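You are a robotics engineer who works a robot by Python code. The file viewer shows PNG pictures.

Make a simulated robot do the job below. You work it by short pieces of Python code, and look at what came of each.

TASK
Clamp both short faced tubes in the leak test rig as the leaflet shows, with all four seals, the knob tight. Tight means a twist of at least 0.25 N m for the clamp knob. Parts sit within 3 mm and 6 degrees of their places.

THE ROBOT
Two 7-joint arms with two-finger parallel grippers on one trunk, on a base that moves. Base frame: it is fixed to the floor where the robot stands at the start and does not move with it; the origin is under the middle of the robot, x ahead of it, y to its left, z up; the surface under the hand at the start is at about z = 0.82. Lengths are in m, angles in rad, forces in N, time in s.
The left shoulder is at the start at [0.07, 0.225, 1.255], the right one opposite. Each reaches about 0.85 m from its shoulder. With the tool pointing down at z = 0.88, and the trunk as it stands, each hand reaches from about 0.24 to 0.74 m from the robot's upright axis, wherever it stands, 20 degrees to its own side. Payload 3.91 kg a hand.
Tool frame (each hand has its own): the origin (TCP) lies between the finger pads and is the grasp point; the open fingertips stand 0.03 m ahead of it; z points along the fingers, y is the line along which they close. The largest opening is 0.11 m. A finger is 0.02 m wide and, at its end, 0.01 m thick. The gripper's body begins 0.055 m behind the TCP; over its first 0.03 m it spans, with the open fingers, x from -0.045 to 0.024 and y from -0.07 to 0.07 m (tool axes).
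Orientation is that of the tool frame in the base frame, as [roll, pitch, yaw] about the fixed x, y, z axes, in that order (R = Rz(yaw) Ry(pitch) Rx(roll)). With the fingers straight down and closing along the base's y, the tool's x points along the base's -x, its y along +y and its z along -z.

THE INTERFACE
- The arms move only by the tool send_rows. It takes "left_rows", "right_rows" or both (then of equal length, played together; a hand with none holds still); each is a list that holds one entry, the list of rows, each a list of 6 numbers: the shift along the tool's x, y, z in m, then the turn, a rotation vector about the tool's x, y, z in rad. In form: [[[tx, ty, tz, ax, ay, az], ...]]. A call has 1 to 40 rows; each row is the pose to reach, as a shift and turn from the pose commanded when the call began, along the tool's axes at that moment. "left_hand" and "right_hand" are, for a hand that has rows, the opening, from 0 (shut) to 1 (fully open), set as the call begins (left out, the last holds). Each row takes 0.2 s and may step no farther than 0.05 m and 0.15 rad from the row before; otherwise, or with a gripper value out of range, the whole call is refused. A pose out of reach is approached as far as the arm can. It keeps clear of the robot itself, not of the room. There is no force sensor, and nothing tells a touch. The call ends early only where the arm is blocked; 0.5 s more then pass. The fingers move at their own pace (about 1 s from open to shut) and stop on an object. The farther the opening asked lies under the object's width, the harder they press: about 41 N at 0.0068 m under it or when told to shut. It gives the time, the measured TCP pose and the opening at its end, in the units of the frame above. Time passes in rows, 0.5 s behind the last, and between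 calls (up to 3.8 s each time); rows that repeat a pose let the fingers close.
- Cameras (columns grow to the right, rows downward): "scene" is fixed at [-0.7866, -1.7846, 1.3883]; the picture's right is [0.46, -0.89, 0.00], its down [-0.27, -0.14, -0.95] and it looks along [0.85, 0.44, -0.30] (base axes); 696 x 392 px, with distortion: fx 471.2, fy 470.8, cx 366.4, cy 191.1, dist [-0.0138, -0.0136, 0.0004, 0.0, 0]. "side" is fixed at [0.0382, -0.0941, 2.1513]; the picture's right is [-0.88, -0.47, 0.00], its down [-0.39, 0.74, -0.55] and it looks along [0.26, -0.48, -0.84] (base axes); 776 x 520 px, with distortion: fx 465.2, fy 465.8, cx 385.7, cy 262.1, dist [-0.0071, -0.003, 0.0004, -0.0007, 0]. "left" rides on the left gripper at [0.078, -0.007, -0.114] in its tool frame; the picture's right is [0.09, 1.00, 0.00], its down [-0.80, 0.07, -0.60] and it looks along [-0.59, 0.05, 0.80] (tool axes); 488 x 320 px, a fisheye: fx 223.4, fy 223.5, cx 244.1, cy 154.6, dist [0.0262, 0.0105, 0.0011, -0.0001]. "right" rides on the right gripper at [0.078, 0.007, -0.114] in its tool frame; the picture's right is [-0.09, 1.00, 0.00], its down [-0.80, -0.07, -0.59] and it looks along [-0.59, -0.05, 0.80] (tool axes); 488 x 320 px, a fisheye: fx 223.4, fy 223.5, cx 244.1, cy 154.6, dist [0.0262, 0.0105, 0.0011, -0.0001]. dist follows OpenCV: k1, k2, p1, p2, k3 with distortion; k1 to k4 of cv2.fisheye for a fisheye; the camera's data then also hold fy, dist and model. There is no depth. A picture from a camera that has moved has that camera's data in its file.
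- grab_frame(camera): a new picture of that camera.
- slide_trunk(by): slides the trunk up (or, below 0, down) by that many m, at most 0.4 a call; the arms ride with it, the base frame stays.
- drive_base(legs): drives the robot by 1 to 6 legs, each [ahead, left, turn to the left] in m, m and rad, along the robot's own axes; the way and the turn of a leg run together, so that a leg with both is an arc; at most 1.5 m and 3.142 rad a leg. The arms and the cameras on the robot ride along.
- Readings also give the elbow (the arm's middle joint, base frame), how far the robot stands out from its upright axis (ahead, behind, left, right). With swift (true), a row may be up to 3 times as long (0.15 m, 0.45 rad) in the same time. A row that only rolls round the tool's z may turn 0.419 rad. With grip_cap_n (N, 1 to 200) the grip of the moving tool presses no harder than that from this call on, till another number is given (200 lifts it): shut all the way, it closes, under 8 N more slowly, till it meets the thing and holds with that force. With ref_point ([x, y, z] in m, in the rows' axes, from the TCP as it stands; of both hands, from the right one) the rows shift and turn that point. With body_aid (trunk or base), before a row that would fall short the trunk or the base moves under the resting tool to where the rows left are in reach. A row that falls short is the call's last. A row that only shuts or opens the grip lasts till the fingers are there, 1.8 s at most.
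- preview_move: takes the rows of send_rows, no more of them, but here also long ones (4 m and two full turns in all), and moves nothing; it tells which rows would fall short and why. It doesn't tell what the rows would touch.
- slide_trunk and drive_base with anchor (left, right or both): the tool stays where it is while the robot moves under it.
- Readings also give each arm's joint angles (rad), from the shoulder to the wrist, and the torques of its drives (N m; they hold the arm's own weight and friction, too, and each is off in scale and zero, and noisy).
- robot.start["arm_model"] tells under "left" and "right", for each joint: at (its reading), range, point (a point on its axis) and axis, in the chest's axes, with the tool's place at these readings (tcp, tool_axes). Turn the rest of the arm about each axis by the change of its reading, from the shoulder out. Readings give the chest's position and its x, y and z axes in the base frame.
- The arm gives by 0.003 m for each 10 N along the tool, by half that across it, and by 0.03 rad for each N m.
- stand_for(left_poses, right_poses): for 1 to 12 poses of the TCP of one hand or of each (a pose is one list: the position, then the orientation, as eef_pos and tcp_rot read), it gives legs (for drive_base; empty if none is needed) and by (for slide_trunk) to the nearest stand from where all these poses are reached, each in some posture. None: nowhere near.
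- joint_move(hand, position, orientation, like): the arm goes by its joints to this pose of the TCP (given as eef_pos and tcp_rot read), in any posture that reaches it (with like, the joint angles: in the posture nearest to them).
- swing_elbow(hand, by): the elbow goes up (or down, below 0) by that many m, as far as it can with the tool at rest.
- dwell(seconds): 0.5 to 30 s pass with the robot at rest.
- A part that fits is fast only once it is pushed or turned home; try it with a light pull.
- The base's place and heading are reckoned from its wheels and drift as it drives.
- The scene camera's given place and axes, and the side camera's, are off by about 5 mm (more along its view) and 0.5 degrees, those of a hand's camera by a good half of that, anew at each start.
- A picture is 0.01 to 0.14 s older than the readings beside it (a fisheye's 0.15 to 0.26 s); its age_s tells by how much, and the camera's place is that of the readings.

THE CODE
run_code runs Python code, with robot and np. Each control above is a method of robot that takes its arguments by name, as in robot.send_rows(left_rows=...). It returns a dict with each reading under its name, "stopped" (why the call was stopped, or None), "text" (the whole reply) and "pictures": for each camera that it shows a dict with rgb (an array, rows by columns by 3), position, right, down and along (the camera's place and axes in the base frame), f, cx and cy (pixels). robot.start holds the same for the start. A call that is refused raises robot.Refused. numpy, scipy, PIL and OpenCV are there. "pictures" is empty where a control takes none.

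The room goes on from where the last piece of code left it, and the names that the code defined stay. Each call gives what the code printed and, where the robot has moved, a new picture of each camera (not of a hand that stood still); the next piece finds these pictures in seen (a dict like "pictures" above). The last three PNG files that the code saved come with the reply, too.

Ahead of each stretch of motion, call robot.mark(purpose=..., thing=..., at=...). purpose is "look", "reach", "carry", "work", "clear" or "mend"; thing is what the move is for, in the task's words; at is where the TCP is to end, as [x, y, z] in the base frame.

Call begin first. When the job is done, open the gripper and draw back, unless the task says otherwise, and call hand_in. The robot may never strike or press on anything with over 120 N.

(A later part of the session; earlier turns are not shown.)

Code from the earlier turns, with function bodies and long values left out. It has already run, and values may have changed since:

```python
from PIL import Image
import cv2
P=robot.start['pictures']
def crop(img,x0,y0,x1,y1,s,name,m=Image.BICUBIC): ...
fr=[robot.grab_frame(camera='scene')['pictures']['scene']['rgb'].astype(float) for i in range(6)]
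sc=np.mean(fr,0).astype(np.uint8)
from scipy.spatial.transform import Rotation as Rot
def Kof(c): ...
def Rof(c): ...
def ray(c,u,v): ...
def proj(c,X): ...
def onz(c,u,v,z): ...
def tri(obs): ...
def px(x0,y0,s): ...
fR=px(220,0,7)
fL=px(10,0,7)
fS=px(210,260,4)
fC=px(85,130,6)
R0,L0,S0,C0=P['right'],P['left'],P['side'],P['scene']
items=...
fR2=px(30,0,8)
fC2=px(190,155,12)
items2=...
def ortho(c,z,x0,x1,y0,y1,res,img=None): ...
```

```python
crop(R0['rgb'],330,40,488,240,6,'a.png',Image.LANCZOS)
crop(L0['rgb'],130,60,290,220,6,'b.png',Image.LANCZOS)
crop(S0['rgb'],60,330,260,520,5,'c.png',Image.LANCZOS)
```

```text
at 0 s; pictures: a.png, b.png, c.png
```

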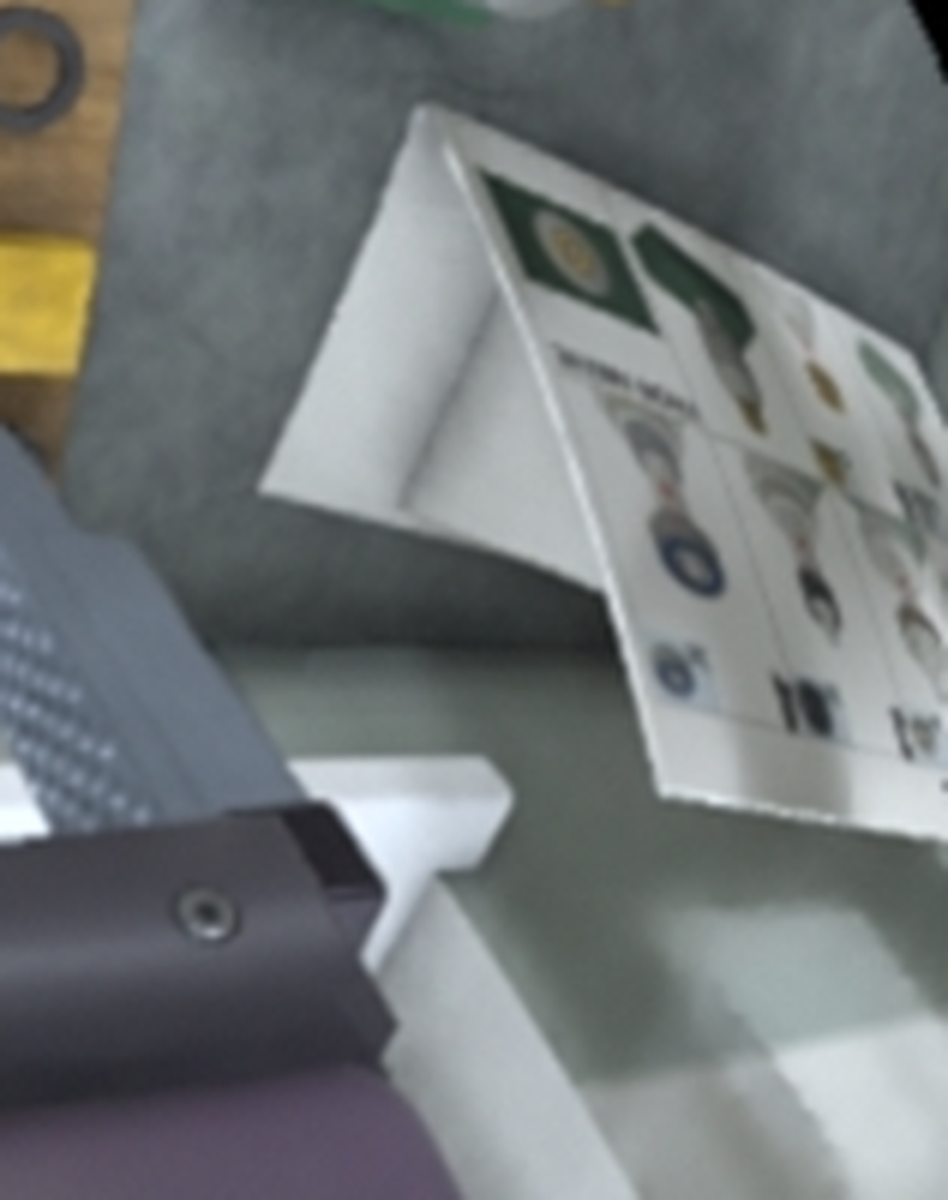

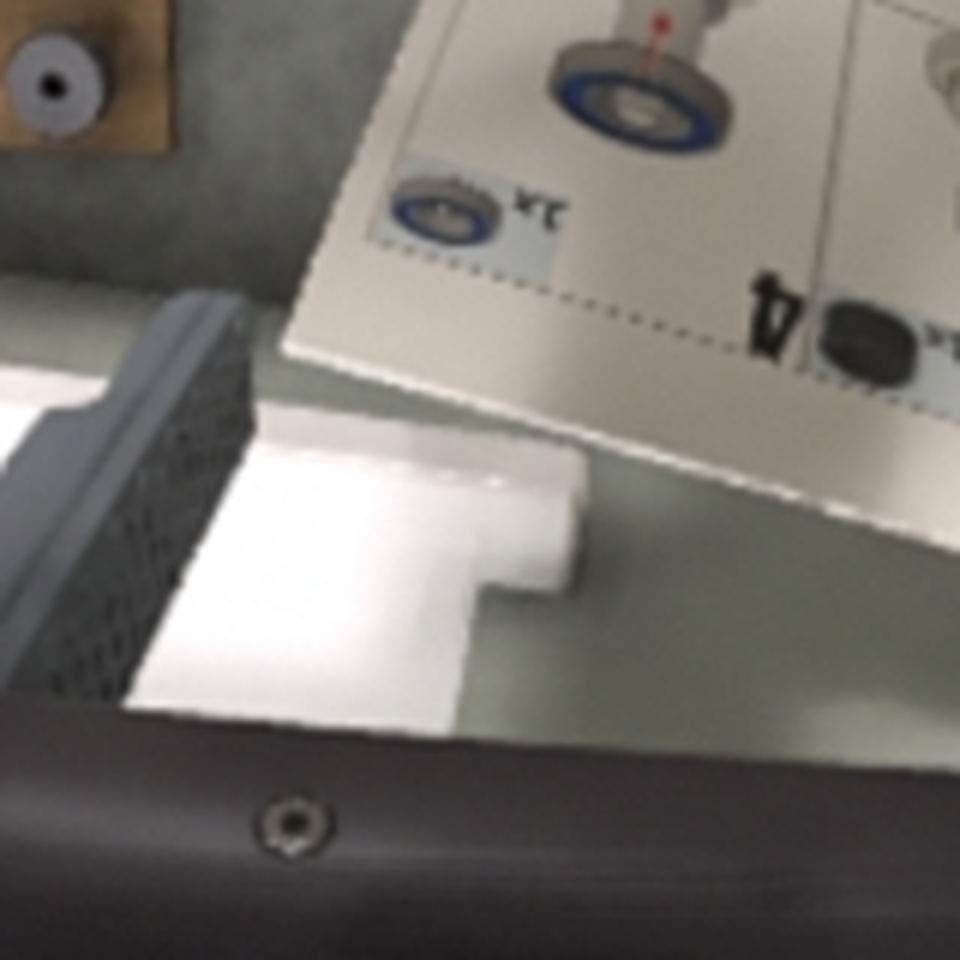

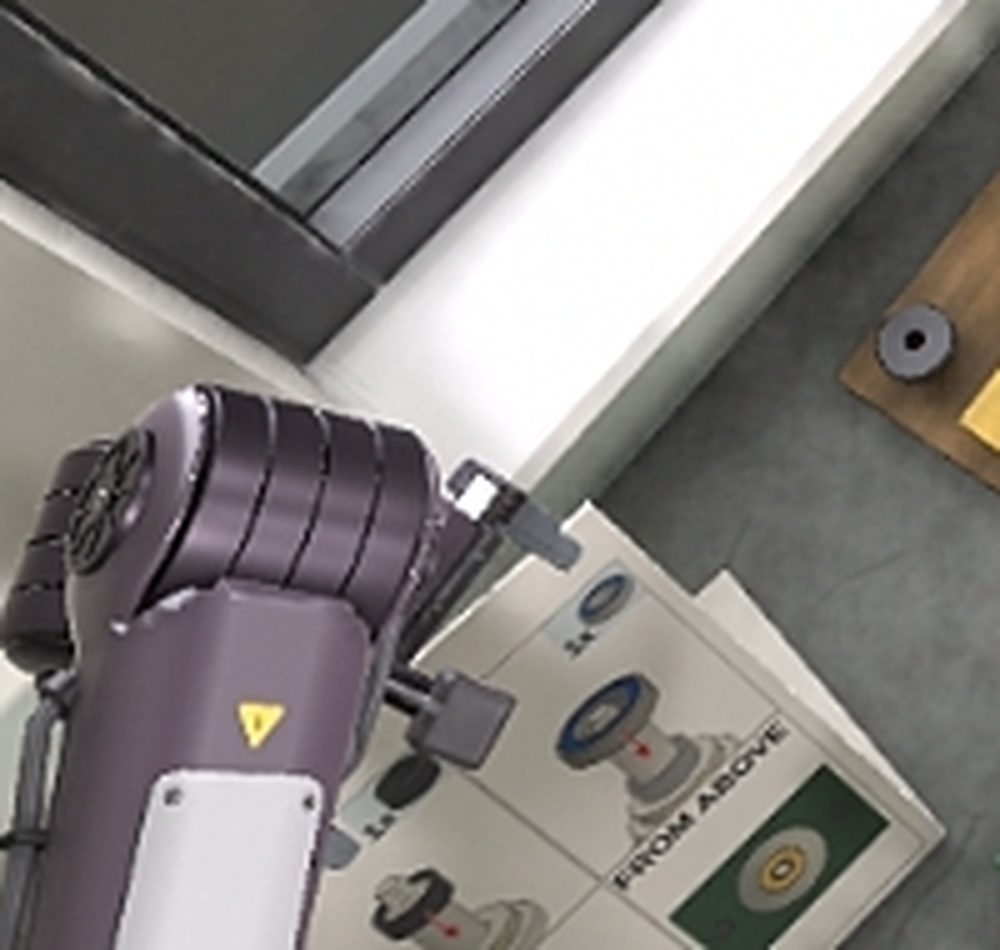

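```python
a=px(330,40,6);b=px(130,60,6);c=px(60,330,5);d=px(0,0,3)
print('sill top corner',*tri([(R0,*a(512,795)),(L0,*b(578,492)),(C0,*d(509,405))]))
print('sill bot corner',*tri([(R0,*a(485,760)),(L0,*b(583,450)),(C0,*d(510,423))]))
print('pc leaflet top',*tri([(R0,*a(662,793)),(L0,*b(283,350)),(C0,*d(468,348)),(S0,*c(588,502))]))
print('pc leaflet foot',*tri([(R0,*a(260,490)),(S0,*c(725,570))]))
print('pc leaflet front',*tri([(R0,*a(420,105)),(S0,*c(945,833))]))
for uv in [(150,402),(200,350),(260,288),(330,217)]:
    print('sill edge', onz(S0,*uv,0.985))
for uv in [(345,503),(490,275),(520,232)]:
    print('table edge', onz(S0,*uv,0.825))
for uv in [(80,545),(500,700),(1000,855)]:
    print('table edge scene', onz(C0,*d(*uv),0.825))
print('leg foot', onz(C0,*d(455,915),0.0), onz(C0,*d(930,1143),0.0))
AM=robot.start['arm_model']
def fk(h,q,full=False):
    m=AM[h]; R=np.eye(3); t=np.zeros(3); pts=[];axs=[]
    for i in range(7):
        p=np.array(m['point'][i]);ax=np.array(m['axis'][i]);ax/=np.linalg.norm(ax)
        pts.append(R@p+t);axs.append(R@ax)
        Ri=Rot.from_rotvec(ax*(q[i]-m['at'][i])).as_matrix()
        t=R@(p-Ri@p)+t; R=R@Ri
    P_=R@np.array(m['tcp'])+t; Rt=R@np.array(m['tool_axes']).T
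    return (P_,Rt,np.array(pts),np.array(axs)) if full else (P_,Rt)
for h in ('left','right'):
    print(h,fk(h,np.zeros(7),True))
```

```text
sill top corner [ 0.6607 -0.045   0.9826] [[2.3, 1.1], [-2.2, 0.7], [-0.0, 1.4]]
sill bot corner [ 0.6607 -0.0441  0.9571] [[1.9, 0.5], [-1.6, 0.5], [0.2, 0.9]]
pc leaflet top [ 0.5621 -0.0994  1.0869] [[2.8, 0.8], [-0.7, 1.2], [0.7, 1.0], [1.0, -0.1]]
pc leaflet foot [ 0.6083 -0.1071  0.8109] [[-0.1, 0.2], [0.2, 0.2]]
pc leaflet front [ 0.4219 -0.0596  0.8113] [[0.0, 0.3], [0.3, 0.1]]
sill edge [ 0.721  -0.1183  0.985 ]
sill edge [ 0.7022 -0.2856  0.985 ]
sill edge [ 0.6755 -0.5157  0.985 ]
sill edge [ 0.6354 -0.8333  0.985 ]
table edge [ 0.1926 -0.1633  0.825 ]
table edge [ 0.1144 -0.977   0.825 ]
table edge [ 0.0853 -1.1959  0.825 ]
table edge scene [0.2415 0.3724 0.825 ]
table edge scene [ 0.1219 -0.6237  0.825 ]
table edge scene [ 0.0813 -1.2468  0.825 ]
leg foot [0.6964 0.317  0.    ] [ 0.5889 -0.8028  0.    ]
left (array([ 0.0685,  0.2259, -0.8502]), array([[-1.    , -0.0001,  0.0036],
       [-0.0001,  1.    , -0.0021],
       [-0.0036, -0.0021, -1.    ]]), array([[ 0.0654,  0.1576,  0.0001],
       [ 0.0654,  0.2276, -0.0001],
       [ 0.0658,  0.2275, -0.0901],
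       [ 0.0865,  0.227 , -0.3   ],
       [ 0.0677,  0.2264, -0.5851],
       [ 0.0679,  0.2262, -0.6601],
       [ 0.0681,  0.2261, -0.7151]]), array([[ 0.    , -1.    ,  0.0021],
       [ 1.    , -0.    ,  0.0036],
       [-0.0036,  0.0022,  1.    ],
       [ 0.    , -1.    ,  0.0022],
       [ 1.    ,  0.0001,  0.0036],
       [ 0.0001, -1.    ,  0.0021],
       [-0.0036,  0.0021,  1.    ]]))
right (array([ 0.0685, -0.2243, -0.8492]), array([[-1.    , -0.    ,  0.0037],
       [-0.    ,  1.    , -0.0022],
       [-0.0037, -0.0022, -1.    ]]), array([[ 0.0654, -0.1524,  0.0008],
       [ 0.0654, -0.2224,  0.0009],
       [ 0.0657, -0.2226, -0.0891],
       [ 0.0864, -0.223 , -0.299 ],
       [ 0.0674, -0.2237, -0.5841],
       [ 0.0677, -0.2238, -0.6592],
       [ 0.068 , -0.2239, -0.7142]]), array([[ 0.    , -1.    ,  0.0021],
       [-1.    ,  0.    , -0.0036],
       [ 0.0036, -0.0021, -1.    ],
       [-0.    , -1.    ,  0.0021],
       [-1.    , -0.0001, -0.0037],
       [ 0.    , -1.    ,  0.0021],
       [ 0.0037, -0.0022, -1.    ]]))
at 0 s; pictures: none, as the robot has not moved
```

```python
def Rz(a): return Rot.from_euler('z',a).as_matrix()
def Ry(a): return Rot.from_euler('y',a).as_matrix()
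def Rx(a): return Rot.from_euler('x',a).as_matrix()
D=np.pi/180
RD=np.diag([-1.,1,-1])
def Rdown(yaw,lean=0):
    # yaw 0: camera towards -x. lean>0: the body leans towards the camera side
    return Rz(yaw)@RD@Ry(-lean)
print(Rdown(0,10*D)[:,2], Rdown(-np.pi/2)[:,0])
RNG={h:np.array(AM[h]['range']) for h in AM if h in('left','right')}
def ik(h,p,R,q0,w=0.02,it=60):
    lo,hi=RNG[h].T; mid=(lo+hi)/2; half=(hi-lo)/2
    q=np.clip(q0,lo+1e-3,hi-1e-3).copy()
    for k in range(it):
        P_,Rt,pts,axs=fk(h,q,True)
        e=np.r_[p-P_,0.3*Rot.from_matrix(R@Rt.T).as_rotvec()]
        J=np.vstack([np.cross(axs,P_-pts).T,0.3*axs.T])
        Jp=J.T@np.linalg.inv(J@J.T+1e-4*np.eye(6))
        u=(q-mid)/half; g=-np.sign(u)*np.abs(u)**7*0.5; g[6]=0
        if k>it-8: g*=0
        dq=Jp@e+(np.eye(7)-Jp@J)@g
        n=np.abs(dq).max()
        if n>0.3: dq*=0.3/n
        q=np.clip(q+dq,lo,hi)
    P_,Rt=fk(h,q)
    err=np.linalg.norm(p-P_)+0.3*np.linalg.norm(Rot.from_matrix(R@Rt.T).as_rotvec())
    return q,err,np.minimum(q-lo,hi-q)
PSI=-5.5*D
def tochest(st,p,R):
    x,y,hd,z=st; Rc=Rz(hd); return Rc.T@(np.array(p)-[x,y,z]),Rc.T@R
posesR={
'blk2':([0.41,-0.254,0.87],Rdown(PSI,10*D)),
'bar':([0.495,-0.30,0.88],Rdown(PSI+90*D)),
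'knob':([0.573,-0.251,0.88],Rdown(PSI)),
'knobup':([0.573,-0.251,1.02],Rdown(PSI)),
'spL':([0.279,-0.70,0.885],Rdown(PSI-90*D,10*D)),
'spR':([0.27,-0.805,0.885],Rdown(PSI+90*D,10*D)),
'spLup':([0.279,-0.70,1.10],Rdown(PSI-90*D)),
'spRup':([0.27,-0.80,1.10],Rdown(PSI+90*D)),
'stud':([0.274,-0.752,1.05],Rdown(PSI)),
}
posesL={'tubeB':([0.551,-0.425,0.955],Rdown(PSI)),'tubeBup':([0.53,-0.40,1.1],Rdown(PSI))}
qn=np.array([0.5,0.5,0,1.2,0,-1.2,0])
import itertools,time
t=time.time();res=[]
for st in itertools.product([-0.05,0.02],[-0.2,-0.3,-0.4],[0,-12*D],[1.255,1.35,1.43]):
    out=[]
    for h,ps in (('right',posesR),('left',posesL)):
        for k,(p,R) in ps.items():
            q,e,m=ik(h,*tochest(st,p,R),qn,it=35)
            out.append(-e if e>0.003 else m[:6].min())
    res.append((min(out),st,out))
res.sort(key=lambda r:-r[0])
for r in res[:12]: print(np.round(r[1],2),np.round(r[2],2))
print(time.time()-t)
```

```text
[ 0.1736  0.     -0.9848] [-0.  1.  0.]
[ 0.02 -0.3   0.    1.43] [ 0.4   0.34 -0.01  0.1   0.29  0.28 -0.03 -0.04  0.08 -0.03  0.05]
[-0.05 -0.2  -0.21  1.43] [ 0.32  0.15 -0.07 -0.04  0.47  0.49 -0.02  0.02  0.11 -0.08  0.  ]
[ 0.02 -0.2  -0.21  1.43] [ 0.43  0.34 -0.04  0.08  0.41  0.37 -0.04 -0.01  0.08 -0.11  0.03]
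[-0.05 -0.2  -0.21  1.35] [ 0.33  0.23 -0.06  0.    0.4   0.3  -0.13 -0.09 -0.05 -0.09 -0.03]
[-0.05 -0.3   0.    1.43] [ 0.31  0.23 -0.07  0.03  0.39  0.43 -0.04 -0.03  0.07 -0.14 -0.03]
[ 0.02 -0.2  -0.21  1.35] [ 0.46  0.24  0.1   0.07  0.41  0.21 -0.17 -0.12 -0.07 -0.02  0.  ]
[-0.05 -0.4   0.    1.43] [ 0.06 -0.05 -0.14 -0.17  0.49  0.28 -0.04 -0.04  0.08  0.08  0.15]
[ 0.02 -0.4   0.    1.43] [ 0.18  0.11 -0.17 -0.09  0.43  0.15 -0.   -0.03  0.13  0.17  0.05]
[ 0.02 -0.3  -0.21  1.43] [ 0.27  0.14 -0.18 -0.09  0.43 -0.01 -0.04 -0.04  0.07  0.17  0.05]
[-0.05 -0.3   0.    1.35] [ 0.32  0.24 -0.02  0.04  0.37  0.18 -0.19 -0.16 -0.09 -0.15 -0.05]
[ 0.02 -0.3  -0.21  1.35] [ 0.3   0.13 -0.15 -0.11  0.39  0.17 -0.19 -0.17 -0.09  0.16 -0.07]
[ 0.02 -0.4   0.    1.35] [ 0.21  0.12 -0.16 -0.1   0.37  0.   -0.14 -0.2  -0.07  0.16 -0.07]
6.308021783828735
at 0 s; pictures: none, as the robot has not moved
```

```python
def allik(h,p,R,n7=73):
    # idealised arm: returns array of solutions (7 joints + elbow xyz), chest frame
    sg=1 if h=='left' else -1
    S=np.array([0.0654,0.2276 if h=='left' else -0.2224,0])
    W6=p-0.19*R[:,2]
    q7=np.linspace(-3,3,n7)[:,None]; q6=np.linspace(-2.0,2.0,81)[None,:]
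    Rh=R@RD   # hand frame, identity at zero
    a7=sg*q7  # rotation about +z
    # R6=Rh Rz(-a7); R5=R6 Ry(+q6)
    ex6=Rh[:,0]*np.cos(a7)[...,None]-Rh[:,1]*np.sin(a7)[...,None]
    ey6=Rh[:,0]*np.sin(a7)[...,None]+Rh[:,1]*np.cos(a7)[...,None]
    ez6=Rh[:,2]
    def ev(q6,ex6):
        c,s=np.cos(q6)[...,None],np.sin(q6)[...,None]
        ex5=ex6*c-ez6*s; ez5=ex6*s+ez6*c
        v=S-(W6+0.075*ez5)
        d=np.linalg.norm(v,axis=-1)
        l1=np.hypot(.3,.02);l2=np.hypot(.285,.02)
        cc=(d**2-l1**2-l2**2)/(2*l1*l2)
        q4=np.arccos(np.clip(cc,-1,1))+np.arctan2(.02,.3)+np.arctan2(.02,.285)
        # shoulder seen from forearm frame
        sx=0.02+(-0.02*np.cos(q4)+0.3*np.sin(q4)); sz=0.285+(0.02*np.sin(q4)+0.3*np.cos(q4))
        f=(v*ex5).sum(-1)-sx
        f=np.where(np.abs(cc)<1,f,np.nan)
        return f,q4,ex5,ez5,v
    f=ev(q6+0*q7,ex6)[0]
    out=[]
    for i,j in zip(*np.where(f[:,:-1]*f[:,1:]<0)):
        t=f[i,j]/(f[i,j]-f[i,j+1]); q6v=q6[0,j]+t*0.05
        _,q4,ex5,ez5,v=ev(np.array(q6v),ex6[i,0])
        ez4=v-ex5*(v@ex5); ez4/=np.linalg.norm(ez4); ey4=np.cross(ez4,ex5)
        a5=np.arctan2(-ez5@ey4,ez5@ez4); q5=sg*a5
        R4=np.stack([ex5,ey4,ez4],1); R3=R4@Ry(q4)
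        e=Rot.from_matrix(R3).as_euler('YXZ')
        for e_ in (e,np.array([e[0]+np.pi,np.pi-e[1],e[2]+np.pi])):
            q=np.array([-e_[0],sg*e_[1],sg*e_[2],q4,q5,q6v,q7[i,0]])
            mid=RNG[h].mean(1); q=(q-mid+np.pi)%(2*np.pi)-np.pi+mid
            if (q>RNG[h][:,0]).all() and (q<RNG[h][:,1]).all():
                out.append(np.r_[q,S+R3@np.array([.02,0,-.3])])
    return np.array(out).reshape(-1,10)
p,R=tochest((0.02,-0.3,0,1.43),*posesR['blk2'])
s=allik('right',p,R); print(s[:,:7]); 
if len(s): print(fk('right',s[0,:7])[0],p)
p,R=tochest((0.02,-0.4,0,1.43),*posesL['tubeB'])
s=allik('left',p,R); print(s[::3,:7]); 
if len(s): print(fk('left',s[0,:7])[0],p)
```

```text
[[ 1.3348 -0.2503 -2.4663  1.2495 -0.7361 -0.1595 -3.    ]
 [ 1.3771 -0.3074 -2.5528  1.2621 -0.6756 -0.1068 -2.9167]
 [-0.0273 -0.3789 -0.5609  1.1944  0.9533 -1.0208 -0.25  ]
 [-0.0143 -0.3325 -0.6136  1.2044  0.9181 -1.0683 -0.1667]
 [-0.0015 -0.2898 -0.6598  1.2158  0.8764 -1.11   -0.0833]
 [ 0.0111 -0.2505 -0.6998  1.228   0.8288 -1.1461  0.    ]
 [ 0.0236 -0.2143 -0.7343  1.2406  0.776  -1.1775  0.0833]
 [ 0.0354 -0.181  -0.7637  1.2533  0.7183 -1.2042  0.1667]
 [ 0.0473 -0.1503 -0.7887  1.2657  0.6567 -1.227   0.25  ]
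 [ 0.0588 -0.122  -0.8097  1.2776  0.5913 -1.2461  0.3333]
 [ 0.0704 -0.096  -0.8274  1.2886  0.5228 -1.2622  0.4167]
 [ 0.0822 -0.0721 -0.8421  1.2985  0.4516 -1.2754  0.5   ]
 [ 0.0942 -0.0502 -0.8545  1.3071  0.3782 -1.286   0.5833]
 [ 0.1065 -0.0301 -0.8649  1.3144  0.3028 -1.2944  0.6667]
 [ 0.1195 -0.0119 -0.8738  1.3201  0.2261 -1.3006  0.75  ]
 [ 0.1334  0.0046 -0.8818  1.3242  0.1482 -1.305   0.8333]
 [ 0.148   0.0196 -0.8891  1.3266  0.0697 -1.3075  0.9167]
 [ 0.1637  0.033  -0.8963  1.3272 -0.0092 -1.3082  1.    ]
 [ 0.1805  0.0451 -0.9038  1.3262 -0.088  -1.3071  1.0833]
 [ 0.1986  0.0558 -0.9121  1.3234 -0.1664 -1.3041  1.1667]
 [ 0.2182  0.0654 -0.9215  1.3189 -0.244  -1.2993  1.25  ]
 [ 0.2393  0.0737 -0.9325  1.3128 -0.3205 -1.2926  1.3333]
 [ 0.2621  0.0811 -0.9457  1.3052 -0.3954 -1.2838  1.4167]
 [ 0.2866  0.0876 -0.9614  1.2963 -0.4684 -1.2726  1.5   ]
 [ 0.3131  0.0934 -0.9802  1.2861 -0.5389 -1.2587  1.5833]
 [ 0.3417  0.0985 -1.0027  1.2749 -0.6067 -1.242   1.6667]
 [ 0.3726  0.1027 -1.0293  1.2629 -0.6713 -1.2221  1.75  ]
 [ 0.4059  0.1066 -1.0609  1.2504 -0.7321 -1.1983  1.8333]
 [ 0.442   0.1094 -1.0977  1.2377 -0.7887 -1.1707  1.9167]
 [ 0.481   0.1117 -1.1407  1.2251 -0.8404 -1.1383  2.    ]
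 [ 0.5231  0.1132 -1.1904  1.2131 -0.8866 -1.1007  2.0833]
 [ 0.5686  0.1131 -1.2472  1.202  -0.9268 -1.0577  2.1667]
 [ 0.6177  0.1115 -1.3117  1.1923 -0.9604 -1.0089  2.25  ]
 [ 0.6704  0.1077 -1.3841  1.1845 -0.9867 -0.9539  2.3333]
 [ 0.7266  0.101  -1.4641  1.1787 -1.0052 -0.8931  2.4167]
 [ 0.7858  0.0905 -1.551   1.1755 -1.0157 -0.8268  2.5   ]
 [ 0.8477  0.0758 -1.6443  1.1749 -1.0176 -0.7558  2.5833]
 [ 0.9111  0.0559 -1.7421  1.1769 -1.0112 -0.6814  2.6667]
 [ 0.9753  0.0307 -1.8432  1.1815 -0.9963 -0.6048  2.75  ]
 [ 1.0387 -0.0003 -1.9453  1.1884 -0.9737 -0.5278  2.8333]
 [ 1.1008 -0.0367 -2.0474  1.1973 -0.9433 -0.4517  2.9167]
 [ 1.16   -0.0784 -2.1476  1.2077 -0.9062 -0.3782  3.    ]]
[ 0.3919  0.0448 -0.5586] [ 0.39   0.046 -0.56 ]
[[ 0.53   -0.3841 -0.4096  0.8381  0.7884 -1.4362 -0.3333]
 [ 0.4966 -0.3212 -0.4529  0.9187  0.5361 -1.4902 -0.0833]
 [ 0.4812 -0.2765 -0.4538  0.9673  0.2639 -1.5147  0.1667]
 [ 0.4848 -0.2457 -0.4343  0.9822 -0.0176 -1.5213  0.4167]
 [ 0.5095 -0.224  -0.4109  0.9631 -0.2985 -1.5128  0.6667]
 [ 0.5569 -0.2062 -0.4003  0.9103 -0.5689 -1.4854  0.9167]
 [ 0.6293 -0.1872 -0.4242  0.826  -0.8179 -1.4263  1.1667]
 [ 0.7305 -0.1644 -0.519   0.7158 -1.0318 -1.3054  1.4167]
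 [ 0.8659 -0.1431 -0.7463  0.5981 -1.1901 -1.0657  1.6667]
 [ 1.0244 -0.143  -1.1518  0.5241 -1.2644 -0.6648  1.9167]
 [ 1.1684 -0.162  -1.6261  0.5555 -1.2349 -0.2159  2.1667]
 [ 1.2954 -0.1864 -2.0216  0.6627 -1.1102  0.1308  2.4167]
 [ 1.4099 -0.2268 -2.3264  0.7799 -0.9177  0.3606  2.6667]]
[ 0.5327 -0.026  -0.4728] [ 0.531 -0.025 -0.475]
at 0 s; pictures: none, as the robot has not moved
```

```python
def score(h,st,p,R):
    s=allik(h,*tochest(st,p,R),n7=41)
    if not len(s): return -1
    lo,hi=RNG[h].T.copy(); lo[3]=0.45
    m=np.minimum(s[:,:7]-lo,hi-s[:,:7])[:,:6]
    m[:,1]*=1.5
    return m.min(1).max()
posesR.update({'spLup':([0.279,-0.70,1.06],Rdown(PSI-90*D)),'spRup':([0.27,-0.80,1.06],Rdown(PSI+90*D)),'stud':([0.274,-0.752,1.09],Rdown(PSI)),
 'red1up':([0.40,-0.395,1.05],Rdown(PSI))})
posesL={'tubeB':([0.551,-0.425,0.955],Rdown(PSI))}
print(list(posesR)+list(posesL))
t=time.time();res=[]
for st in itertools.product([-0.1,-0.05,0.0,0.05],[-0.15,-0.22,-0.3,-0.38],[0,-12*D,-24*D],[1.35,1.43]):
    out=[score(h,st,p,R) for h,ps in (('right',posesR),('left',posesL)) for k,(p,R) in ps.items()]
    res.append((min(out),st,out))
res.sort(key=lambda r:-r[0])
for r in res[:8]: print(np.round(r[1],2),np.round(r[2],2))
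res.sort(key=lambda r:-min(r[2][:-1]))
print()
for r in res[:10]: print(np.round(r[1],2),np.round(r[2],2))
print(time.time()-t)
```

```text
['blk2', 'bar', 'knob', 'knobup', 'spL', 'spR', 'spLup', 'spRup', 'stud', 'red1up', 'tubeB']
[ 0.05 -0.22 -0.21  1.35] [0.51 0.41 0.21 0.28 0.48 0.53 0.37 0.5  0.45 0.39 0.08]
[ 0.05 -0.3   0.    1.43] [0.76 0.57 0.15 0.35 0.66 0.59 0.23 0.46 0.27 0.18 0.05]
[ 0.05 -0.15 -0.42  1.35] [0.54 0.41 0.05 0.06 0.48 0.4  0.46 0.39 0.42 0.37 0.17]
[ 0.05 -0.3   0.    1.35] [0.47 0.42 0.29 0.38 0.42 0.75 0.08 0.33 0.19 0.34 0.03]
[ 0.05 -0.22 -0.21  1.43] [0.78 0.53 0.01 0.23 0.7  0.69 0.47 0.64 0.54 0.32 0.08]
[ 0.   -0.22 -0.21  1.35] [ 0.55  0.43 -0.09  0.02  0.41  0.46  0.44  0.6   0.54  0.3   0.04]
[-0.1  -0.15  0.    1.35] [ 0.59  0.49 -1.    0.24  0.51  0.38  0.58  0.61  0.57  0.28 -1.  ]
[-0.1  -0.15  0.    1.43] [ 0.72  0.13 -1.   -0.11  0.72 -0.2   0.44  0.42  0.54  0.32 -1.  ]

[ 0.05 -0.15  0.    1.43] [ 0.82  0.6   0.55  0.39  0.87  0.48  0.61  0.82  0.72  0.33 -1.  ]
[ 0.05 -0.15 -0.21  1.43] [ 0.8   0.63  0.25  0.34  0.73  0.44  0.67  0.59  0.7   0.35 -1.  ]
[ 0.05 -0.15  0.    1.35] [ 0.54  0.37  0.41  0.34  0.73  0.71  0.5   0.66  0.61  0.23 -1.  ]
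[ 0.05 -0.22 -0.21  1.35] [0.51 0.41 0.21 0.28 0.48 0.53 0.37 0.5  0.45 0.39 0.08]
[ 0.   -0.15  0.    1.35] [ 0.53  0.47  0.49  0.36  0.47  0.53  0.6   0.64  0.58  0.21 -1.  ]
[ 0.   -0.15 -0.21  1.35] [ 0.55  0.44  0.21  0.32  0.48  0.4   0.49  0.61  0.58  0.37 -1.  ]
[ 0.05 -0.22  0.    1.43] [ 0.77  0.63  0.41  0.39  0.78  0.79  0.41  0.68  0.51  0.19 -1.  ]
[ 0.   -0.15  0.    1.43] [ 0.81  0.65  0.25  0.36  0.8   0.38  0.69  0.89  0.76  0.18 -1.  ]
[ 0.   -0.22  0.    1.35] [ 0.51  0.41  0.37  0.29  0.51  0.65  0.39  0.58  0.49  0.17 -1.  ]
[-0.05 -0.15  0.    1.35] [ 0.55  0.45  0.23  0.28  0.5   0.41  0.53  0.72  0.62  0.16 -1.  ]
10.561418771743774
at 0 s; pictures: none, as the robot has not moved
```

```python
def best(h,st,p,R):
    s=allik(h,*tochest(st,p,R),n7=61)
    if not len(s): return None
    lo,hi=RNG[h].T.copy(); lo[3]=0.45
    m=np.minimum(s[:,:7]-lo,hi-s[:,:7]); m[:,1]*=1.5
    i=m.min(1).argmax(); el=Rz(st[2])@s[i,7:]+[st[0],st[1],st[3]]
    return round(m.min(1)[i],2),np.round(s[i,:7],2),np.round(el,2)
for st in [(0.02,-0.22,-8*D,1.38),(0.02,-0.24,0,1.38),(0.03,-0.22,-12*D,1.38)]:
    print(st,np.round([score('right',st,p,R) for k,(p,R) in posesR.items()],2))
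    for L in (45,60):
        for ph in (-15,-30,-45,-60):
            print(' ',L,ph,best('left',st,[0.551,-0.425,0.935],Rdown(ph*D,L*D)))
```

```text
(0.02, -0.22, -0.13962634015954636, 1.38) [0.63 0.48 0.19 0.3  0.56 0.58 0.44 0.63 0.53 0.21]
  45 -15 (np.float64(0.58), array([ 0.82, -0.01, -1.51,  1.11, -0.09, -1.04,  1.5 ]), array([ 0.33, -0.06,  1.18]))
  45 -30 (np.float64(0.73), array([ 0.85,  0.09, -1.51,  1.19, -0.18, -0.84,  1.4 ]), array([ 0.34, -0.03,  1.18]))
  45 -45 (np.float64(0.77), array([ 0.66,  0.12, -1.2 ,  1.22, -0.23, -0.67,  0.9 ]), array([ 0.31, -0.01,  1.15]))
  45 -60 (np.float64(0.73), array([ 1.1 ,  0.16, -1.78,  1.18, -0.3 , -0.28,  1.4 ]), array([ 0.38, -0.01,  1.24]))
  60 -15 (np.float64(0.55), array([ 0.85, -0.04, -1.81,  1.07,  0.39, -1.01,  1.4 ]), array([ 0.33, -0.06,  1.18]))
  60 -30 (np.float64(0.74), array([ 0.87,  0.1 , -1.78,  1.19,  0.31, -0.77,  1.3 ]), array([ 0.34, -0.03,  1.18]))
  60 -45 (np.float64(0.78), array([ 0.48,  0.13, -1.14,  1.23,  0.1 , -0.42,  0.6 ]), array([ 0.26, -0.  ,  1.12]))
  60 -60 (np.float64(0.74), array([ 0.89,  0.24, -1.66,  1.19,  0.02, -0.2 ,  1.1 ]), array([0.35, 0.02, 1.19]))
(0.02, -0.24, 0, 1.38) [0.61 0.47 0.36 0.35 0.6  0.8  0.33 0.58 0.42 0.32]
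  45 -15 (np.float64(0.42), array([ 0.8 , -0.12, -1.53,  1.04, -0.07, -0.98,  1.4 ]), array([ 0.3 , -0.07,  1.18]))
  45 -30 (np.float64(0.56), array([ 0.83, -0.03, -1.51,  1.11, -0.18, -0.77,  1.3 ]), array([ 0.31, -0.04,  1.18]))
  45 -45 (np.float64(0.65), array([ 0.88,  0.03, -1.51,  1.12, -0.3 , -0.54,  1.2 ]), array([ 0.32, -0.02,  1.19]))
  45 -60 (np.float64(0.62), array([ 1.13,  0.02, -1.85,  1.07, -0.31, -0.19,  1.4 ]), array([ 0.35, -0.03,  1.25]))
  60 -15 (np.float64(0.41), array([ 0.81, -0.13, -1.8 ,  1.  ,  0.39, -0.91,  1.3 ]), array([ 0.3 , -0.07,  1.17]))
  60 -30 (np.float64(0.61), array([ 0.77,  0.  , -1.67,  1.11,  0.3 , -0.65,  1.1 ]), array([ 0.29, -0.03,  1.16]))
  60 -45 (np.float64(0.7), array([ 0.65,  0.08, -1.39,  1.15,  0.06, -0.38,  0.8 ]), array([ 0.27, -0.01,  1.14]))
  60 -60 (np.float64(0.65), array([ 0.93,  0.11, -1.71,  1.1 , -0.02, -0.12,  1.1 ]), array([0.32, 0.  , 1.2 ]))
(0.03, -0.22, -0.20943951023931956, 1.38) [0.63 0.46 0.1  0.18 0.54 0.57 0.45 0.62 0.54 0.23]
  45 -15 (np.float64(0.73), array([ 0.83,  0.08, -1.53,  1.22, -0.12, -1.1 ,  1.6 ]), array([ 0.36, -0.05,  1.18]))
  45 -30 (np.float64(0.85), array([ 0.72,  0.17, -1.38,  1.3 , -0.06, -0.91,  1.2 ]), array([ 0.34, -0.02,  1.16]))
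  45 -45 (np.float64(0.88), array([ 0.55,  0.19, -1.09,  1.33, -0.18, -0.73,  0.8 ]), array([ 0.31, -0.01,  1.13]))
  45 -60 (np.float64(0.84), array([ 1.  ,  0.29, -1.64,  1.29, -0.32, -0.37,  1.3 ]), array([0.4 , 0.  , 1.22]))
  60 -15 (np.float64(0.67), array([ 0.86,  0.05, -1.83,  1.17,  0.45, -1.08,  1.4 ]), array([ 0.36, -0.06,  1.18]))
  60 -30 (np.float64(0.82), array([ 0.81,  0.19, -1.73,  1.27,  0.4 , -0.8 ,  1.2 ]), array([ 0.36, -0.02,  1.17]))
  60 -45 (np.float64(0.88), array([ 0.44,  0.21, -1.12,  1.33,  0.15, -0.46,  0.6 ]), array([0.28, 0.01, 1.11]))
  60 -60 (np.float64(0.85), array([ 0.79,  0.35, -1.54,  1.3 ,  0.02, -0.25,  1.  ]), array([0.36, 0.03, 1.18]))
at 0 s; pictures: none, as the robot has not moved
```

```python
from scipy.spatial.transform import Slerp
LOG=[]; ST={'r':robot.start}
def pose(h,r=None):
    r=r or ST['r']
    return np.array(r[h+'_eef_pos'],float),Rot.from_euler('xyz',r[h+'_tcp_rot']).as_matrix()
def rep(r,hs=('right',)):
    ST['r']=r; LOG.append(r)
    print('t',r['clock'],'stopped',r['stopped'],'chest',r['chest position'],'base',r['robot x, y, heading'])
    for h in hs:
        print(h,r[h+'_eef_pos'],r[h+'_tcp_rot'],'gap',r[h+'_finger_gap'],'\n  q',r[h+'_joint angles'],'tq',r[h+'_joint torques'],'el',r[h+'_elbow'])
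robot.mark(purpose='reach',thing='stand between the seals and the leak test rig',at=[0.417,-0.694,1.204])
r=robot.drive_base(legs=[[0.02,-0.24,0]],anchor='left'); rep(r,('left','right'))
print(r['text'])
V={}
def snap(name,cams=('right',),n=3):
    for cam in cams:
        fr=[robot.grab_frame(camera=cam) for i in range(n)]
        c=dict(fr[-1]['pictures'][cam]); c['rgb']=np.clip(np.mean([f['pictures'][cam]['rgb'].astype(float) for f in fr],0)+.5,0,255).astype(np.uint8)
        if cam in('left','right'):
            c['tp'],c['tR']=pose(cam,fr[-1]) if cam+'_eef_pos' in fr[-1] else pose(cam)
        c['cam']=cam
        V[name+'_'+cam]=c
    return fr[-1]
g=snap('drv',('right','left','side','scene')); print(g.keys(), g['text'])
```

```text
t 5.8 stopped None chest [0.0245, -0.2444, 1.2536] base [0.0223, -0.2447, 0.0]
left [0.5107, -0.0216, 1.2104] [3.14, -0.001, -3.14] gap 0.1101 
  q [2.525, 0.562, -2.251, 1.625, -1.482, 0.757, 2.388] tq [12.94, -3.47, 3.65, -5.44, 0.07, 0.02, -0.31] el [0.2497, 0.1278, 1.4611]
right [0.4186, -0.6958, 1.2027] [3.141, -0.002, -3.141] gap 0.1102 
  q [-0.035, 2.316, 0.103, 1.742, -1.466, 0.742, 1.836] tq [9.04, 10.48, 5.86, -4.05, -0.14, -0.12, -0.03] el [0.1165, -0.6874, 1.4599]
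clock: 5.8
left_eef_pos: [0.5107, -0.0216, 1.2104]
left_tcp_rot: [3.14, -0.001, -3.14]
left_finger_gap: 0.1101
left_joint angles: [2.525, 0.562, -2.251, 1.625, -1.482, 0.757, 2.388]
left_joint torques: [12.94, -3.47, 3.65, -5.44, 0.07, 0.02, -0.31]
left_elbow: [0.2497, 0.1278, 1.4611]
right_eef_pos: [0.4186, -0.6958, 1.2027]
right_tcp_rot: [3.141, -0.002, -3.141]
right_finger_gap: 0.1102
right_joint angles: [-0.035, 2.316, 0.103, 1.742, -1.466, 0.742, 1.836]
right_joint torques: [9.04, 10.48, 5.86, -4.05, -0.14, -0.12, -0.03]
right_elbow: [0.1165, -0.6874, 1.4599]
trunk travel left (down, up): [-0.75, 0.19]
robot x, y, heading: [0.0223, -0.2447, 0.0]
stands out: [0.544, 0.265, 0.451, 0.523]
chest position: [0.0245, -0.2444, 1.2536]
chest axes: [[1.0, 0.0015, -0.0034], [-0.0015, 1.0, 0.0009], [0.0034, -0.0009, 1.0]]
dict_keys(['stopped', 'text', 'taken', 'pictures']) taken
at 6 s; pictures: scene, right, side
```

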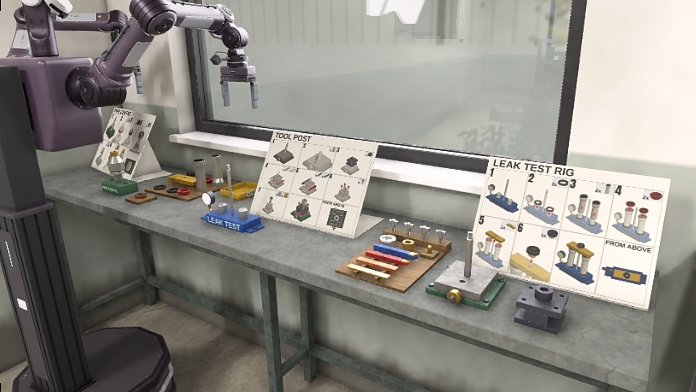

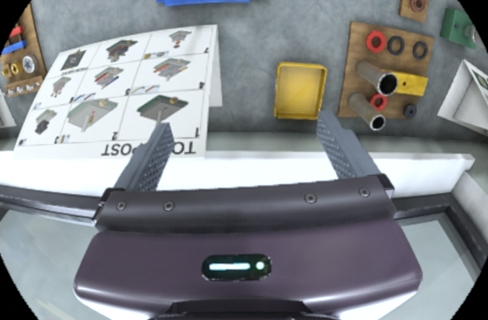

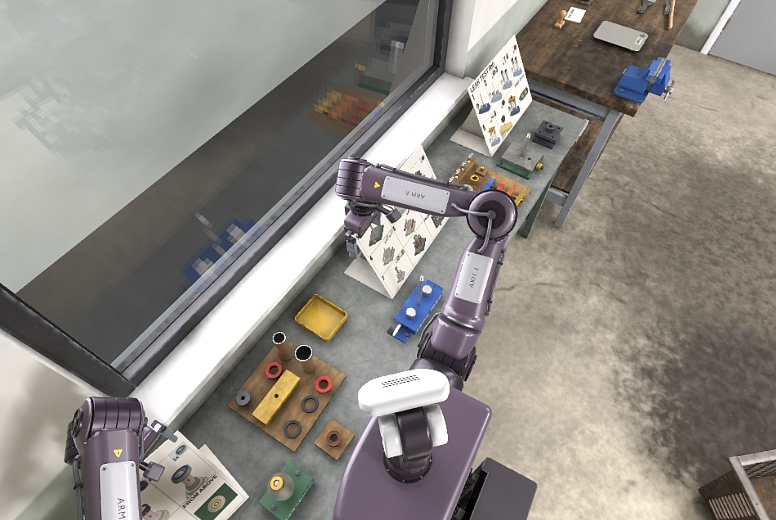

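```python
crop(V['drv_side']['rgb'],375,265,465,355,10,'a.png',Image.LANCZOS)
robot.mark(purpose='reach',thing='first black seal',at=[0.406,-0.333,0.868])
r=robot.slide_trunk(by=0.125,anchor='both'); rep(r,('left','right'))
def path(p0,R0,wps,v=0.036,w=0.115,blend=0.04,ease=3,vend=None):
    # wps: list of (p,R[,blend]); returns list of poses
    Ps=[np.array(p0,float)]+[np.array(x[0],float) for x in wps]; Rs=[R0]+[x[1] for x in wps]
    bl=[0]+[(x[2] if len(x)>2 else blend) for x in wps]
    dense=[]
    def lerp(i,t):
        rv=Rot.from_matrix(Rs[i].T@Rs[i+1]).as_rotvec()
        return Ps[i]+(Ps[i+1]-Ps[i])*t, Rs[i]@Rot.from_rotvec(rv*t).as_matrix()
    def mix(a,b,t):
        return a[0]+(b[0]-a[0])*t, a[1]@Rot.from_rotvec(Rot.from_matrix(a[1].T@b[1]).as_rotvec()*t).as_matrix()
    n=len(Ps)-1; Ls=[max(np.linalg.norm(Ps[i+1]-Ps[i]),1e-6) for i in range(n)]
    for i in range(n):
        t0=0 if i==0 else min(0.5,bl[i]/Ls[i]); t1=1 if i==n-1 else 1-min(0.5,bl[i+1]/Ls[i])
        for t in np.linspace(t0,t1,30): dense.append(lerp(i,t))
        if i<n-1:
            a=lerp(i,t1);b=(Ps[i+1],Rs[i+1]);c=lerp(i+1,min(0.5,bl[i+1]/Ls[i+1]))
            for t in np.linspace(0,1,20)[1:-1]: dense.append(mix(mix(a,b,t),mix(b,c,t),t))
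    s=[0]
    for a,b in zip(dense[:-1],dense[1:]):
        s.append(s[-1]+max(np.linalg.norm(b[0]-a[0])/v,np.linalg.norm(Rot.from_matrix(a[1].T@b[1]).as_rotvec())/w,1e-9))
    s=np.array(s); N=1
    while True:
        k=np.arange(1,N+1); inc=np.minimum(1,np.minimum(k,N+1-k)/ease)
        if inc.sum()>=s[-1]: break
        N+=1
    out=[]
    for u in np.cumsum(inc)/inc.sum()*s[-1]:
        j=min(np.searchsorted(s,u),len(s)-1); j=max(j,1)
        out.append(mix(dense[j-1],dense[j],np.clip((u-s[j-1])/(s[j]-s[j-1]),0,1)))
    return out
def torows(p0,R0,ps):
    return [[float(x) for x in np.r_[R0.T@(p-p0),Rot.from_matrix(R0.T@R).as_rotvec()]] for p,R in ps]
def prev(h,wps,**k):
    p0,R0=pose(h); ps=path(p0,R0,wps,**k)
    print(len(ps),'rows'); 
    print(robot.preview_move(**{h+'_rows':[torows(p0,R0,ps)]})['text'])
prev('right',[([0.42,-0.55,1.13],Rdown(-20*D,5*D)),([0.40,-0.34,1.0],Rdown(-20*D,10*D)),([0.406,-0.333,0.88],Rdown(-20*D,10*D))])
```

```text
t 8.4 stopped None chest [0.0256, -0.2435, 1.3783] base [0.0223, -0.2447, 0.0]
left [0.5107, -0.0218, 1.2099] [3.14, -0.001, -3.138] gap 0.1101 
  q [2.327, 0.656, -2.297, 1.796, -1.236, 0.511, 2.581] tq [13.46, -4.27, 4.36, -4.46, -0.01, 0.08, -0.31] el [0.2796, 0.1522, 1.5383]
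right [0.4191, -0.6953, 1.2027] [3.141, -0.002, -3.141] gap 0.1102 
  q [-0.122, 2.1, 0.014, 1.888, -1.276, 0.457, 1.995] tq [9.27, 11.87, 6.5, -2.43, -0.19, -0.09, -0.03] el [0.1295, -0.7245, 1.5275]
17 rows
right hand would fall short: row 8, 9, 10, 11, 12, 13, 14, 15, 16, 17 (row 8: joint 1, 7 at its end (1 is at the shoulder); short by 0.018 m and 0.017 rad; another posture of the arm reaches the last pose; with body_aid the robot looks for a place from which the rows are in reach)
at 8 s; pictures: scene, side, a.png
```

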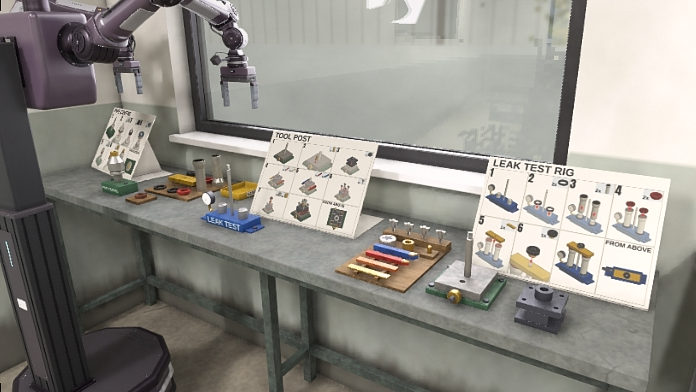

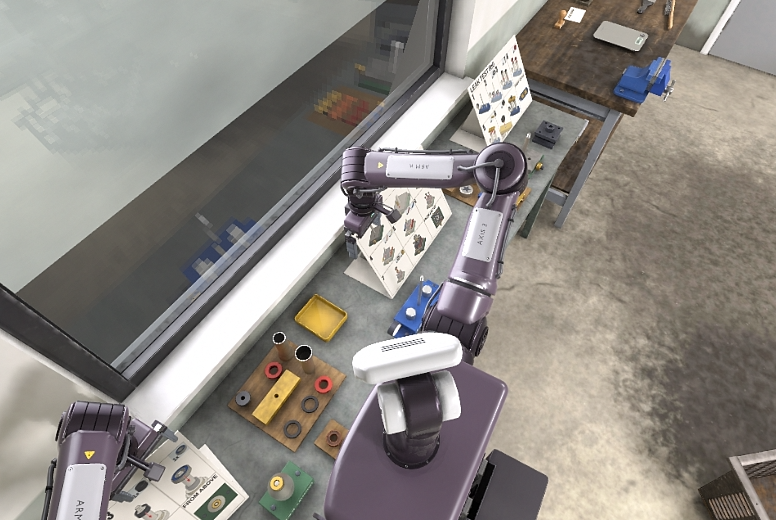

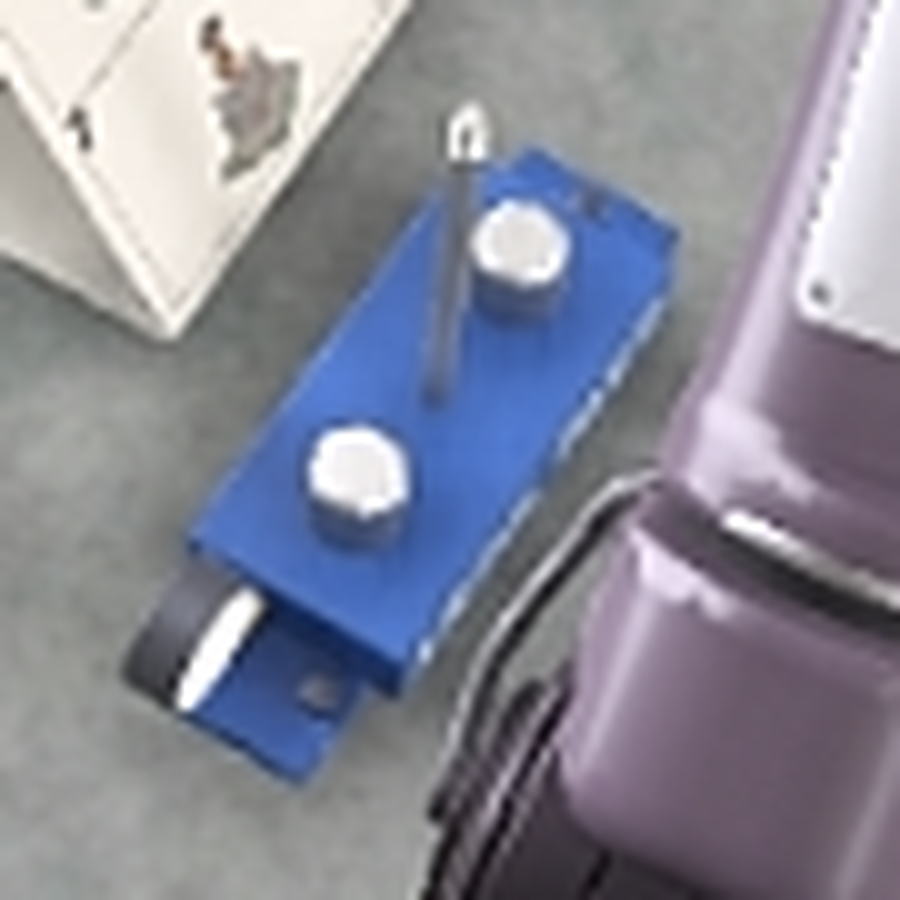

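```python
def chest():
    r=ST['r']; return np.array(r['chest position']),np.array(r['chest axes']).T
def sols(h,p,R,n7=61):
    c,Rc=chest(); s=allik(h,Rc.T@(np.array(p)-c),Rc.T@R,n7)
    if len(s): s[:,7:]=s[:,7:]@Rc.T+c
    return s
def jpath(h,q1,n=9):
    c,Rc=chest(); q0=np.array(ST['r'][h+'_joint angles'])
    for t in np.linspace(0,1,n):
        p,R,pts,ax=fk(h,q0+(np.array(q1)-q0)*t,True)
        print(round(t,2),'tcp',Rc@p+c,'z',np.round(Rc@R[:,2],2),'el',np.round(Rc@pts[3]+c,2),'w5',np.round(Rc@pts[4]+c,2))
pA=[0.40,-0.345,1.03]; RA=Rdown(-85*D,10*D)
s=sols('right',pA,RA); print(np.round(s,2))
```

```text
[[ 1.64  0.4  -1.95  1.94 -1.4  -0.09 -1.7   0.37 -0.57  1.39]
 [ 1.91  0.26 -2.24  1.99 -1.09  0.07 -1.6   0.37 -0.53  1.46]
 [ 2.07  0.11 -2.43  2.02 -0.84  0.17 -1.5   0.36 -0.48  1.51]]
at 8 s; pictures: none, as the robot has not moved
```

```python
pA=[0.40,-0.34,1.0]; RA=Rdown(-52*D,10*D)
s=sols('right',pA,RA); print(np.round(s,2))
print(np.round(sols('right',[0.406,-0.333,0.868],RA,31),2))
print(np.round(sols('right',[0.36,-0.52,1.05],Rdown(-60*D,10*D),31),2))
```

```text
[[ 1.43  0.46 -1.82  1.93 -1.45 -0.35 -2.3   0.37 -0.58  1.33]
 [ 1.72  0.33 -2.15  1.98 -1.17 -0.17 -2.2   0.38 -0.55  1.41]
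 [ 1.91  0.18 -2.37  2.01 -0.93 -0.06 -2.1   0.38 -0.51  1.46]
 [ 2.05  0.02 -2.52  2.03 -0.72  0.02 -2.    0.37 -0.46  1.5 ]
 [ 0.26  0.43 -0.98  2.02  0.8  -1.98  1.1   0.17 -0.58  1.11]
 [ 0.17  0.39 -0.86  2.04  0.6  -1.95  1.2   0.15 -0.57  1.1 ]
 [ 0.1   0.34 -0.75  2.05  0.39 -1.93  1.3   0.13 -0.55  1.09]
 [ 0.03  0.28 -0.66  2.06  0.19 -1.92  1.4   0.12 -0.54  1.09]
 [-0.01  0.22 -0.57  2.06 -0.01 -1.91  1.5   0.1  -0.52  1.08]
 [-0.05  0.15 -0.49  2.06 -0.21 -1.92  1.6   0.09 -0.5   1.08]
 [-0.08  0.07 -0.4   2.05 -0.41 -1.93  1.7   0.08 -0.48  1.08]
 [-0.1  -0.01 -0.33  2.04 -0.61 -1.95  1.8   0.08 -0.45  1.08]
 [-0.11 -0.11 -0.24  2.02 -0.82 -1.98  1.9   0.08 -0.43  1.08]]
[[ 0.79  0.43 -1.41  1.53 -1.39 -0.85 -2.8   0.29 -0.57  1.18]
 [ 1.12  0.38 -1.86  1.58 -1.21 -0.58 -2.6   0.35 -0.56  1.25]
 [ 1.38  0.24 -2.23  1.62 -1.   -0.35 -2.4   0.38 -0.52  1.31]
 [ 1.57  0.04 -2.51  1.66 -0.77 -0.18 -2.2   0.39 -0.46  1.36]
 [ 0.08  0.09 -0.83  1.55  1.34 -1.51  0.4   0.13 -0.48  1.08]
 [ 0.06  0.14 -0.84  1.59  1.15 -1.53  0.6   0.12 -0.49  1.08]
 [ 0.04  0.18 -0.82  1.63  0.93 -1.54  0.8   0.12 -0.51  1.08]
 [ 0.02  0.21 -0.79  1.67  0.71 -1.55  1.    0.11 -0.51  1.08]
 [-0.    0.23 -0.74  1.69  0.46 -1.55  1.2   0.1  -0.52  1.08]
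 [-0.02  0.24 -0.69  1.71  0.22 -1.55  1.4   0.1  -0.52  1.08]
 [-0.02  0.24 -0.64  1.71 -0.03 -1.55  1.6   0.1  -0.53  1.08]
 [-0.02  0.23 -0.59  1.71 -0.28 -1.55  1.8   0.1  -0.52  1.08]
 [-0.    0.22 -0.55  1.69 -0.53 -1.55  2.    0.11 -0.52  1.08]
 [ 0.03  0.21 -0.52  1.66 -0.77 -1.55  2.2   0.12 -0.52  1.08]
 [ 0.06  0.19 -0.5   1.62 -0.99 -1.54  2.4   0.13 -0.51  1.08]
 [ 0.11  0.18 -0.5   1.58 -1.2  -1.53  2.6   0.14 -0.51  1.08]
 [ 0.17  0.19 -0.52  1.53 -1.38 -1.5   2.8   0.16 -0.51  1.09]]
[[-0.82  2.39  0.36  2.34 -0.89 -0.14 -2.4   0.27 -0.67  1.52]
 [-0.33  0.2   0.03  2.37  0.11 -1.96  1.    0.02 -0.53  1.09]
 [-0.27 -0.14  0.25  2.36 -0.47 -1.98  1.2   0.03 -0.43  1.09]]
at 8 s; pictures: none, as the robot has not moved
```

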